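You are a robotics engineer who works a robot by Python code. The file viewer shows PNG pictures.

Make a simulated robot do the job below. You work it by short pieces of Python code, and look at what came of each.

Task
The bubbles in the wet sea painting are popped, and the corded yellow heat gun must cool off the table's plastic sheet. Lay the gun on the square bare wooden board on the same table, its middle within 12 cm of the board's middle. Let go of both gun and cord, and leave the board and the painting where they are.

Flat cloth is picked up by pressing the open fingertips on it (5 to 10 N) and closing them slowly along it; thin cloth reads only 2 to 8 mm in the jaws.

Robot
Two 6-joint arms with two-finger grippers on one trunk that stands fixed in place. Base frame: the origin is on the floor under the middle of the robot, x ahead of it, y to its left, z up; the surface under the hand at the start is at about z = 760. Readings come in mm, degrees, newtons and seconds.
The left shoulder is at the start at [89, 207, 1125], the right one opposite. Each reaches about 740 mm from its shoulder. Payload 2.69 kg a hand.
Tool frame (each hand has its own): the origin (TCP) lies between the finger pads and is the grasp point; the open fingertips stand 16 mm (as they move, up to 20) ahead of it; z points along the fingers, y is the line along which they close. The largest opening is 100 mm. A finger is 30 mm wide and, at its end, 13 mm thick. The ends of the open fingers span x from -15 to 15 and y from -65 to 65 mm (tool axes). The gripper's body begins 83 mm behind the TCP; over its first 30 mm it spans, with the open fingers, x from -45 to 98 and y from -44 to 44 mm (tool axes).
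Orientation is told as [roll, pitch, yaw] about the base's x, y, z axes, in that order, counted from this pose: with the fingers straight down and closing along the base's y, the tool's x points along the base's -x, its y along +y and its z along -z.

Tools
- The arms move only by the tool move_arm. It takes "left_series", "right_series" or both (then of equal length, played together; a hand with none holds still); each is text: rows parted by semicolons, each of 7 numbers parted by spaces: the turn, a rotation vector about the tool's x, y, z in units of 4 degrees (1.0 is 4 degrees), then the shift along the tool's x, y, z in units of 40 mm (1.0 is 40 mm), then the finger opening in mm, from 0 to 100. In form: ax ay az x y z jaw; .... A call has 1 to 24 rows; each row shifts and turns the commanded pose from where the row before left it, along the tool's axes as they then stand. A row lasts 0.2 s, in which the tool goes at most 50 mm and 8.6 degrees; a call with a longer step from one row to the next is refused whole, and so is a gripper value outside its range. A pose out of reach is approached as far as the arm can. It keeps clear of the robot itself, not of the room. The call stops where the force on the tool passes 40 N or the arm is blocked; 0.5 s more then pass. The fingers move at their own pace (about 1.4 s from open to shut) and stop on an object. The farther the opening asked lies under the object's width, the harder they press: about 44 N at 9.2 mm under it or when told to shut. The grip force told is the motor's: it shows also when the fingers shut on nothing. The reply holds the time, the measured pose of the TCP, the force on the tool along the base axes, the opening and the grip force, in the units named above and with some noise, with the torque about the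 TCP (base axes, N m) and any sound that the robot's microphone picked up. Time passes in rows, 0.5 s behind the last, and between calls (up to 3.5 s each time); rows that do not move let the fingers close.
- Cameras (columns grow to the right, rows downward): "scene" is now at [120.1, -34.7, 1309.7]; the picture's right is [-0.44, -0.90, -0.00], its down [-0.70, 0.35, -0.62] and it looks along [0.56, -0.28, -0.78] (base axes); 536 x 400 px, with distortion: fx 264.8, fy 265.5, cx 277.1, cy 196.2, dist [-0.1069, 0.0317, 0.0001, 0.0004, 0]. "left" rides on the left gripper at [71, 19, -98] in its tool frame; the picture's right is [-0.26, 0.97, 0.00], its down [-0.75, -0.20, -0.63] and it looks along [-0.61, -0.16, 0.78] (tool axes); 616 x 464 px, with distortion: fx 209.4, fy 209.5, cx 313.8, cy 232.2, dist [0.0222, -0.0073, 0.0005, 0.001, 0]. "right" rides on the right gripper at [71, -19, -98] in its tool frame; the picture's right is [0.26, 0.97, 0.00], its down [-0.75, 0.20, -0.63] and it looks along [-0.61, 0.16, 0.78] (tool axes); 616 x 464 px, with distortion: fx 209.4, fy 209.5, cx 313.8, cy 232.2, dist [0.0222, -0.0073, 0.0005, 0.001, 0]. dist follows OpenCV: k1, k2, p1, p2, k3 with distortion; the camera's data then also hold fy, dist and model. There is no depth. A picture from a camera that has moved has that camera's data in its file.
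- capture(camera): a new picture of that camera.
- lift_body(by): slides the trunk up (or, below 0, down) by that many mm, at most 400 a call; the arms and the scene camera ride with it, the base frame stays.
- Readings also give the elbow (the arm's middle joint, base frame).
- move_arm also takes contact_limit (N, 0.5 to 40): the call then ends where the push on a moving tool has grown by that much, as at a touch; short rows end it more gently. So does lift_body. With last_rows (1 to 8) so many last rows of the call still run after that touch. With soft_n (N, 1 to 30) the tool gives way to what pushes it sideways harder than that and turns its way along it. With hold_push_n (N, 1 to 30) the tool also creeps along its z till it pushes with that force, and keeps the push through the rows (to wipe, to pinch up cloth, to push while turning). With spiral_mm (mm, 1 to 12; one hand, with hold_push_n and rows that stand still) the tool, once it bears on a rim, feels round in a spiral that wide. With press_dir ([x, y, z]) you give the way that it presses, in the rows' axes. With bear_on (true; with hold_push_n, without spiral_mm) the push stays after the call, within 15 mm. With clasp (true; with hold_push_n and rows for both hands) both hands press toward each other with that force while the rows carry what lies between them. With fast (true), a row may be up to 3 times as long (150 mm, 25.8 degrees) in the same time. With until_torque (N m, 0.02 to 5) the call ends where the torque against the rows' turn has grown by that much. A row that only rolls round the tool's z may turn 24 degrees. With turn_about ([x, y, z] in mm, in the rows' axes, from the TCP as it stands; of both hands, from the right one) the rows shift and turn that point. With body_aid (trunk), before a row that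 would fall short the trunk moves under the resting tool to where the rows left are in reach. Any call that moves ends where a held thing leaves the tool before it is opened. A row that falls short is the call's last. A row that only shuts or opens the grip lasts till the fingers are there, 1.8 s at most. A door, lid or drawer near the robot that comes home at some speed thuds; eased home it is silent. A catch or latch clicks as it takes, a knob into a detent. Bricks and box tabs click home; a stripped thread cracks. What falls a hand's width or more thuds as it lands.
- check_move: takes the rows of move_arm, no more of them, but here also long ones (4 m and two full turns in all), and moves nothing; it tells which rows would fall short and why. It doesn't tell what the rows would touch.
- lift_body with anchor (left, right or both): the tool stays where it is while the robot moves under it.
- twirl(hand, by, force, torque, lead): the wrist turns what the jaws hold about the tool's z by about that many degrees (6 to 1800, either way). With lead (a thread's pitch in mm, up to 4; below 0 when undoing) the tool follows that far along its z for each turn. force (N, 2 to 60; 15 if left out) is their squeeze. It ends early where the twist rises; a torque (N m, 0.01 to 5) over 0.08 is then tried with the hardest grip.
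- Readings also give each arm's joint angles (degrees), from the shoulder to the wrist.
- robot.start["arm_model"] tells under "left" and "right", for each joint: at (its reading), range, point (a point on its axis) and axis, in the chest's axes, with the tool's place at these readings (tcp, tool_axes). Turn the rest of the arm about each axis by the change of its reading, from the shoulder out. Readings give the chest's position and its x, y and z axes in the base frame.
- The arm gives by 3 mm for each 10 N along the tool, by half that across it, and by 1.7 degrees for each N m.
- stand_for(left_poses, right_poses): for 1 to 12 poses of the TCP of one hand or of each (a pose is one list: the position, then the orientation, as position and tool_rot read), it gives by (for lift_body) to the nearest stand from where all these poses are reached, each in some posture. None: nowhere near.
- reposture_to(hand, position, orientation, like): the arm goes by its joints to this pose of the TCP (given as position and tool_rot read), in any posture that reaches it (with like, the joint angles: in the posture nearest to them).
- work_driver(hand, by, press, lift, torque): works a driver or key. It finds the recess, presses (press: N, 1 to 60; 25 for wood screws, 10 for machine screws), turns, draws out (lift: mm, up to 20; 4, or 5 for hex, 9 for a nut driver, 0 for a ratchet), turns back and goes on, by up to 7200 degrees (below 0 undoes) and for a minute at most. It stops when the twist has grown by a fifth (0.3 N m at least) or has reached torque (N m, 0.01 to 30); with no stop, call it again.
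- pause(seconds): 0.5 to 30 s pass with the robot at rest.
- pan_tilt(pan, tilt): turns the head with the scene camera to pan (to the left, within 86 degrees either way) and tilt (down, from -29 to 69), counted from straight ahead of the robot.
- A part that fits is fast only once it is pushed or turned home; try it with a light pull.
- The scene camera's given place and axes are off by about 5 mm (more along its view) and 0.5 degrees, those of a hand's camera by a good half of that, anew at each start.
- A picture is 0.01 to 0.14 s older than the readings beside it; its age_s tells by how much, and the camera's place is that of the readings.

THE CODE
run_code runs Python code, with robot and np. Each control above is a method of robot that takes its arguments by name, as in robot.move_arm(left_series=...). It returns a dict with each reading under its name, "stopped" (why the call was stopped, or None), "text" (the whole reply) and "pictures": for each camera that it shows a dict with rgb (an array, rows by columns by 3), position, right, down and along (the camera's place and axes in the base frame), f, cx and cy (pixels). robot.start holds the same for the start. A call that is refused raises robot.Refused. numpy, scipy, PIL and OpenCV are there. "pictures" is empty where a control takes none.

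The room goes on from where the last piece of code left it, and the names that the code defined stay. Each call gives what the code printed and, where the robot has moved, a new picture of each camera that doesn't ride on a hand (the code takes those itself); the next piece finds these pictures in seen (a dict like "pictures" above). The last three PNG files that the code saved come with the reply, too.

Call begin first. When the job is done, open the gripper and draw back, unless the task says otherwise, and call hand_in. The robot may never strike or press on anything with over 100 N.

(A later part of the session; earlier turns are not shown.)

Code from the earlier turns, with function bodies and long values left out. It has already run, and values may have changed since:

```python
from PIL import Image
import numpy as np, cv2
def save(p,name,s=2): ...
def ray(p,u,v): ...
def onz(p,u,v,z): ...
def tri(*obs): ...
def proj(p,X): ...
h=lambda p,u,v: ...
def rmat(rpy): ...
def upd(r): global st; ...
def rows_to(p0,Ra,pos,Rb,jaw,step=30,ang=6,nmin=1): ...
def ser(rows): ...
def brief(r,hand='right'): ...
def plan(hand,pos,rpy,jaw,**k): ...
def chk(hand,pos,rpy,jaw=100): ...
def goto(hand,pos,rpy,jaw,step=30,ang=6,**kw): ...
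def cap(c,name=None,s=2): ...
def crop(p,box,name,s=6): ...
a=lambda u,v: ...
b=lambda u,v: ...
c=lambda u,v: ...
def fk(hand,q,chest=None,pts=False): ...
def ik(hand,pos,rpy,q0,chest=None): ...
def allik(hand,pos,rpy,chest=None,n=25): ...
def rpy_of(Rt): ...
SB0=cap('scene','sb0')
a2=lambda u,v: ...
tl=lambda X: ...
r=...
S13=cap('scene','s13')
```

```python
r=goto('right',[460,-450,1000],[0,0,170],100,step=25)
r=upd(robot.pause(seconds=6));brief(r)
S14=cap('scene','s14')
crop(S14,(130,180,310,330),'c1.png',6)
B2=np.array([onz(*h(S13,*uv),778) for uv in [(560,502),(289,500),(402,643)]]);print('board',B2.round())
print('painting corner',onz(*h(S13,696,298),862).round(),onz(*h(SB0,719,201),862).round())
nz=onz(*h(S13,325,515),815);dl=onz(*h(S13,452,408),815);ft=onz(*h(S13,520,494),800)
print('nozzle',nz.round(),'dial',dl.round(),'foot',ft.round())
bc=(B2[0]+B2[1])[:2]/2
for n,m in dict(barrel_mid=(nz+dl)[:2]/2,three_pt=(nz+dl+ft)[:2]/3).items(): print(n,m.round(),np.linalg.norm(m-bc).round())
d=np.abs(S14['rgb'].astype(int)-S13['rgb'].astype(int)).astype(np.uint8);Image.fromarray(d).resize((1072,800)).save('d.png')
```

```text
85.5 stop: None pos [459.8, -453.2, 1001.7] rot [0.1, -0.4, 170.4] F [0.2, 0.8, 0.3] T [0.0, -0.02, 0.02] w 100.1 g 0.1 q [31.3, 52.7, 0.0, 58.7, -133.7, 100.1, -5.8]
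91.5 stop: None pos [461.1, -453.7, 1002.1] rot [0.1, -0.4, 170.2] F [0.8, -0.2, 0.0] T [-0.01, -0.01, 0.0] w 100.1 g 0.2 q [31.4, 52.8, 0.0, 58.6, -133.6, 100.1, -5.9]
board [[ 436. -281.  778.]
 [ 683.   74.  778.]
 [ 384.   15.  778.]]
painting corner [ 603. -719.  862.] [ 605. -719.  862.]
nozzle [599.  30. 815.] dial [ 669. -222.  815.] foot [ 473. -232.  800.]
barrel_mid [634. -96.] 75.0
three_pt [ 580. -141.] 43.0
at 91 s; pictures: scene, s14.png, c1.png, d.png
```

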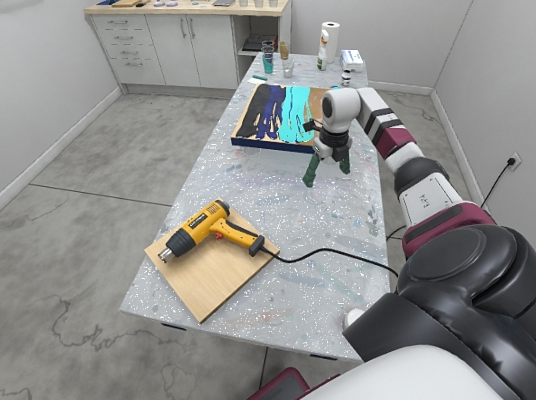

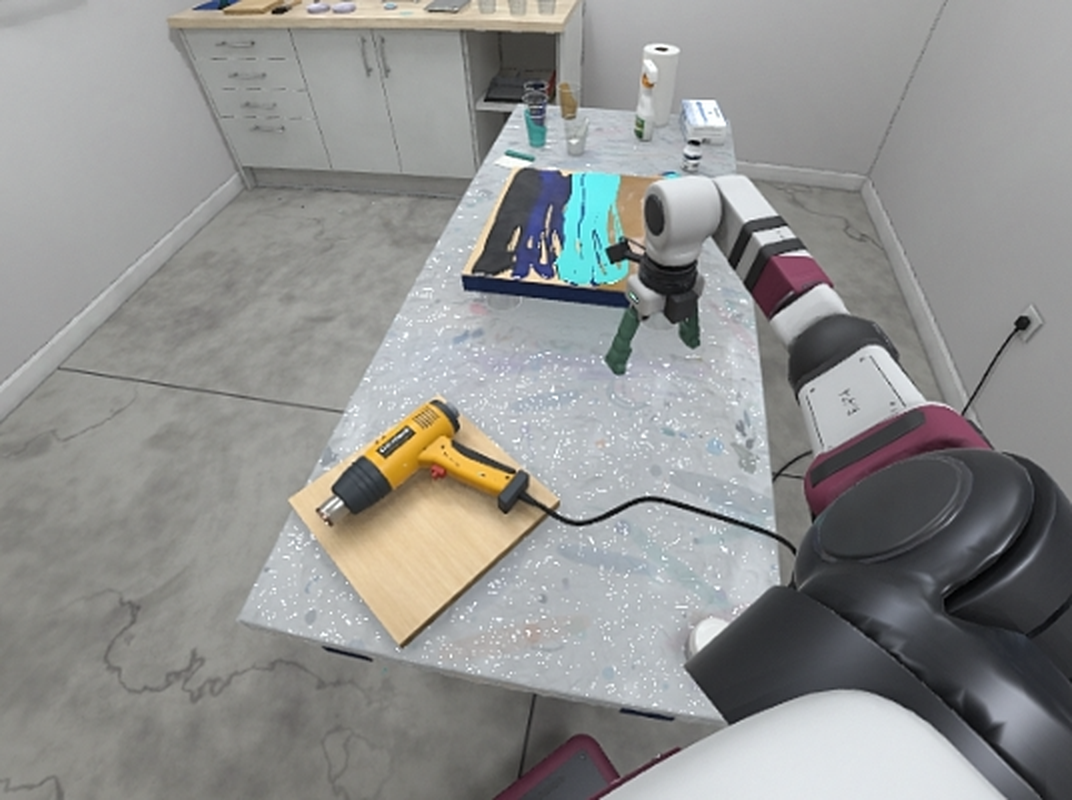

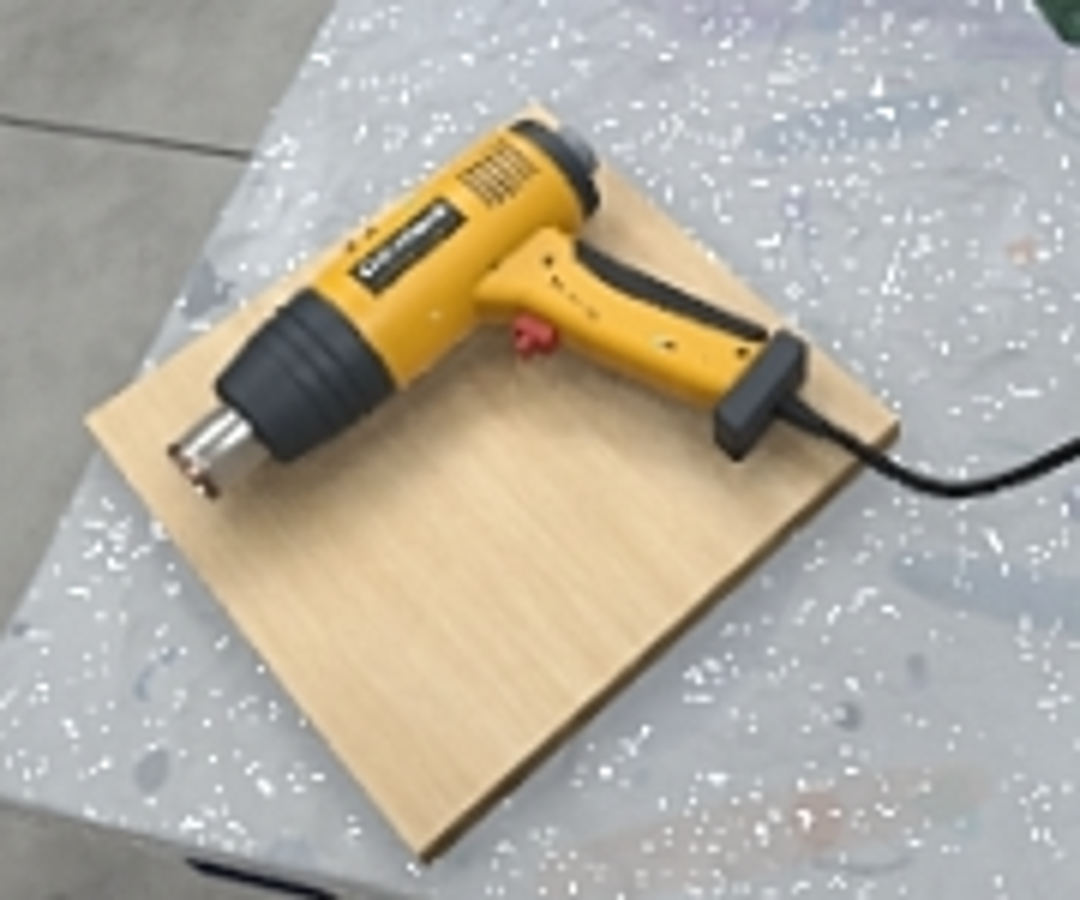

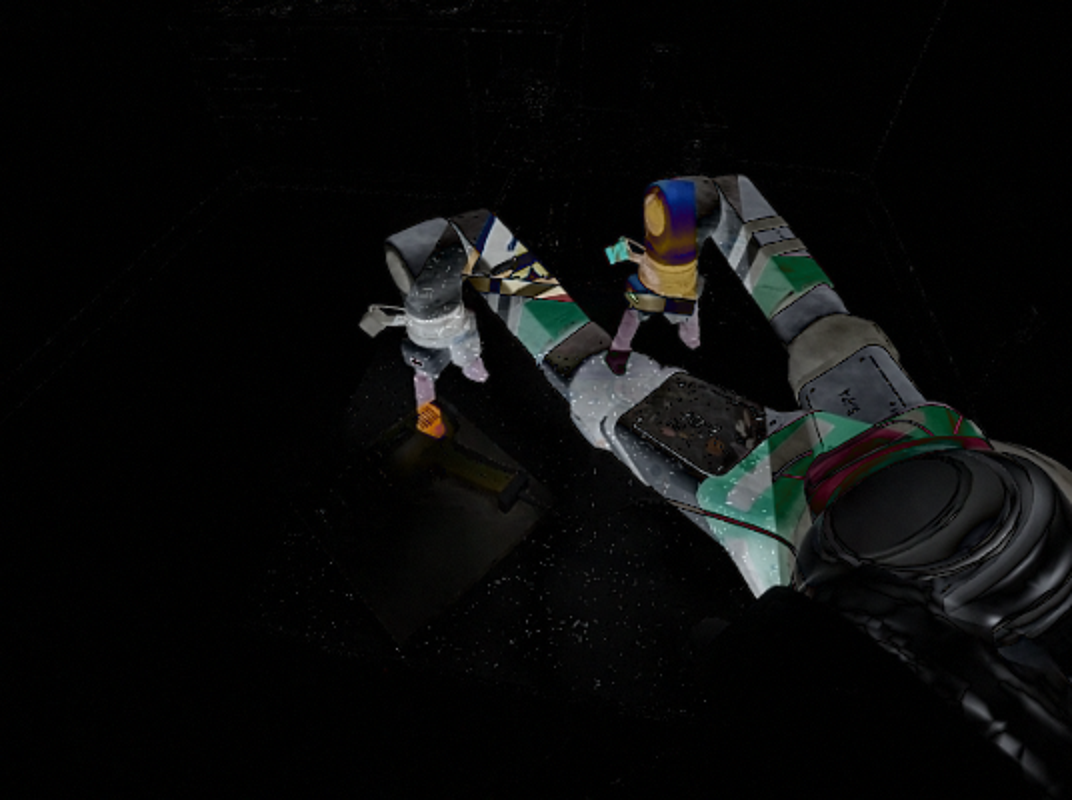

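Request:
hand_in()

```text
Handed in.
```

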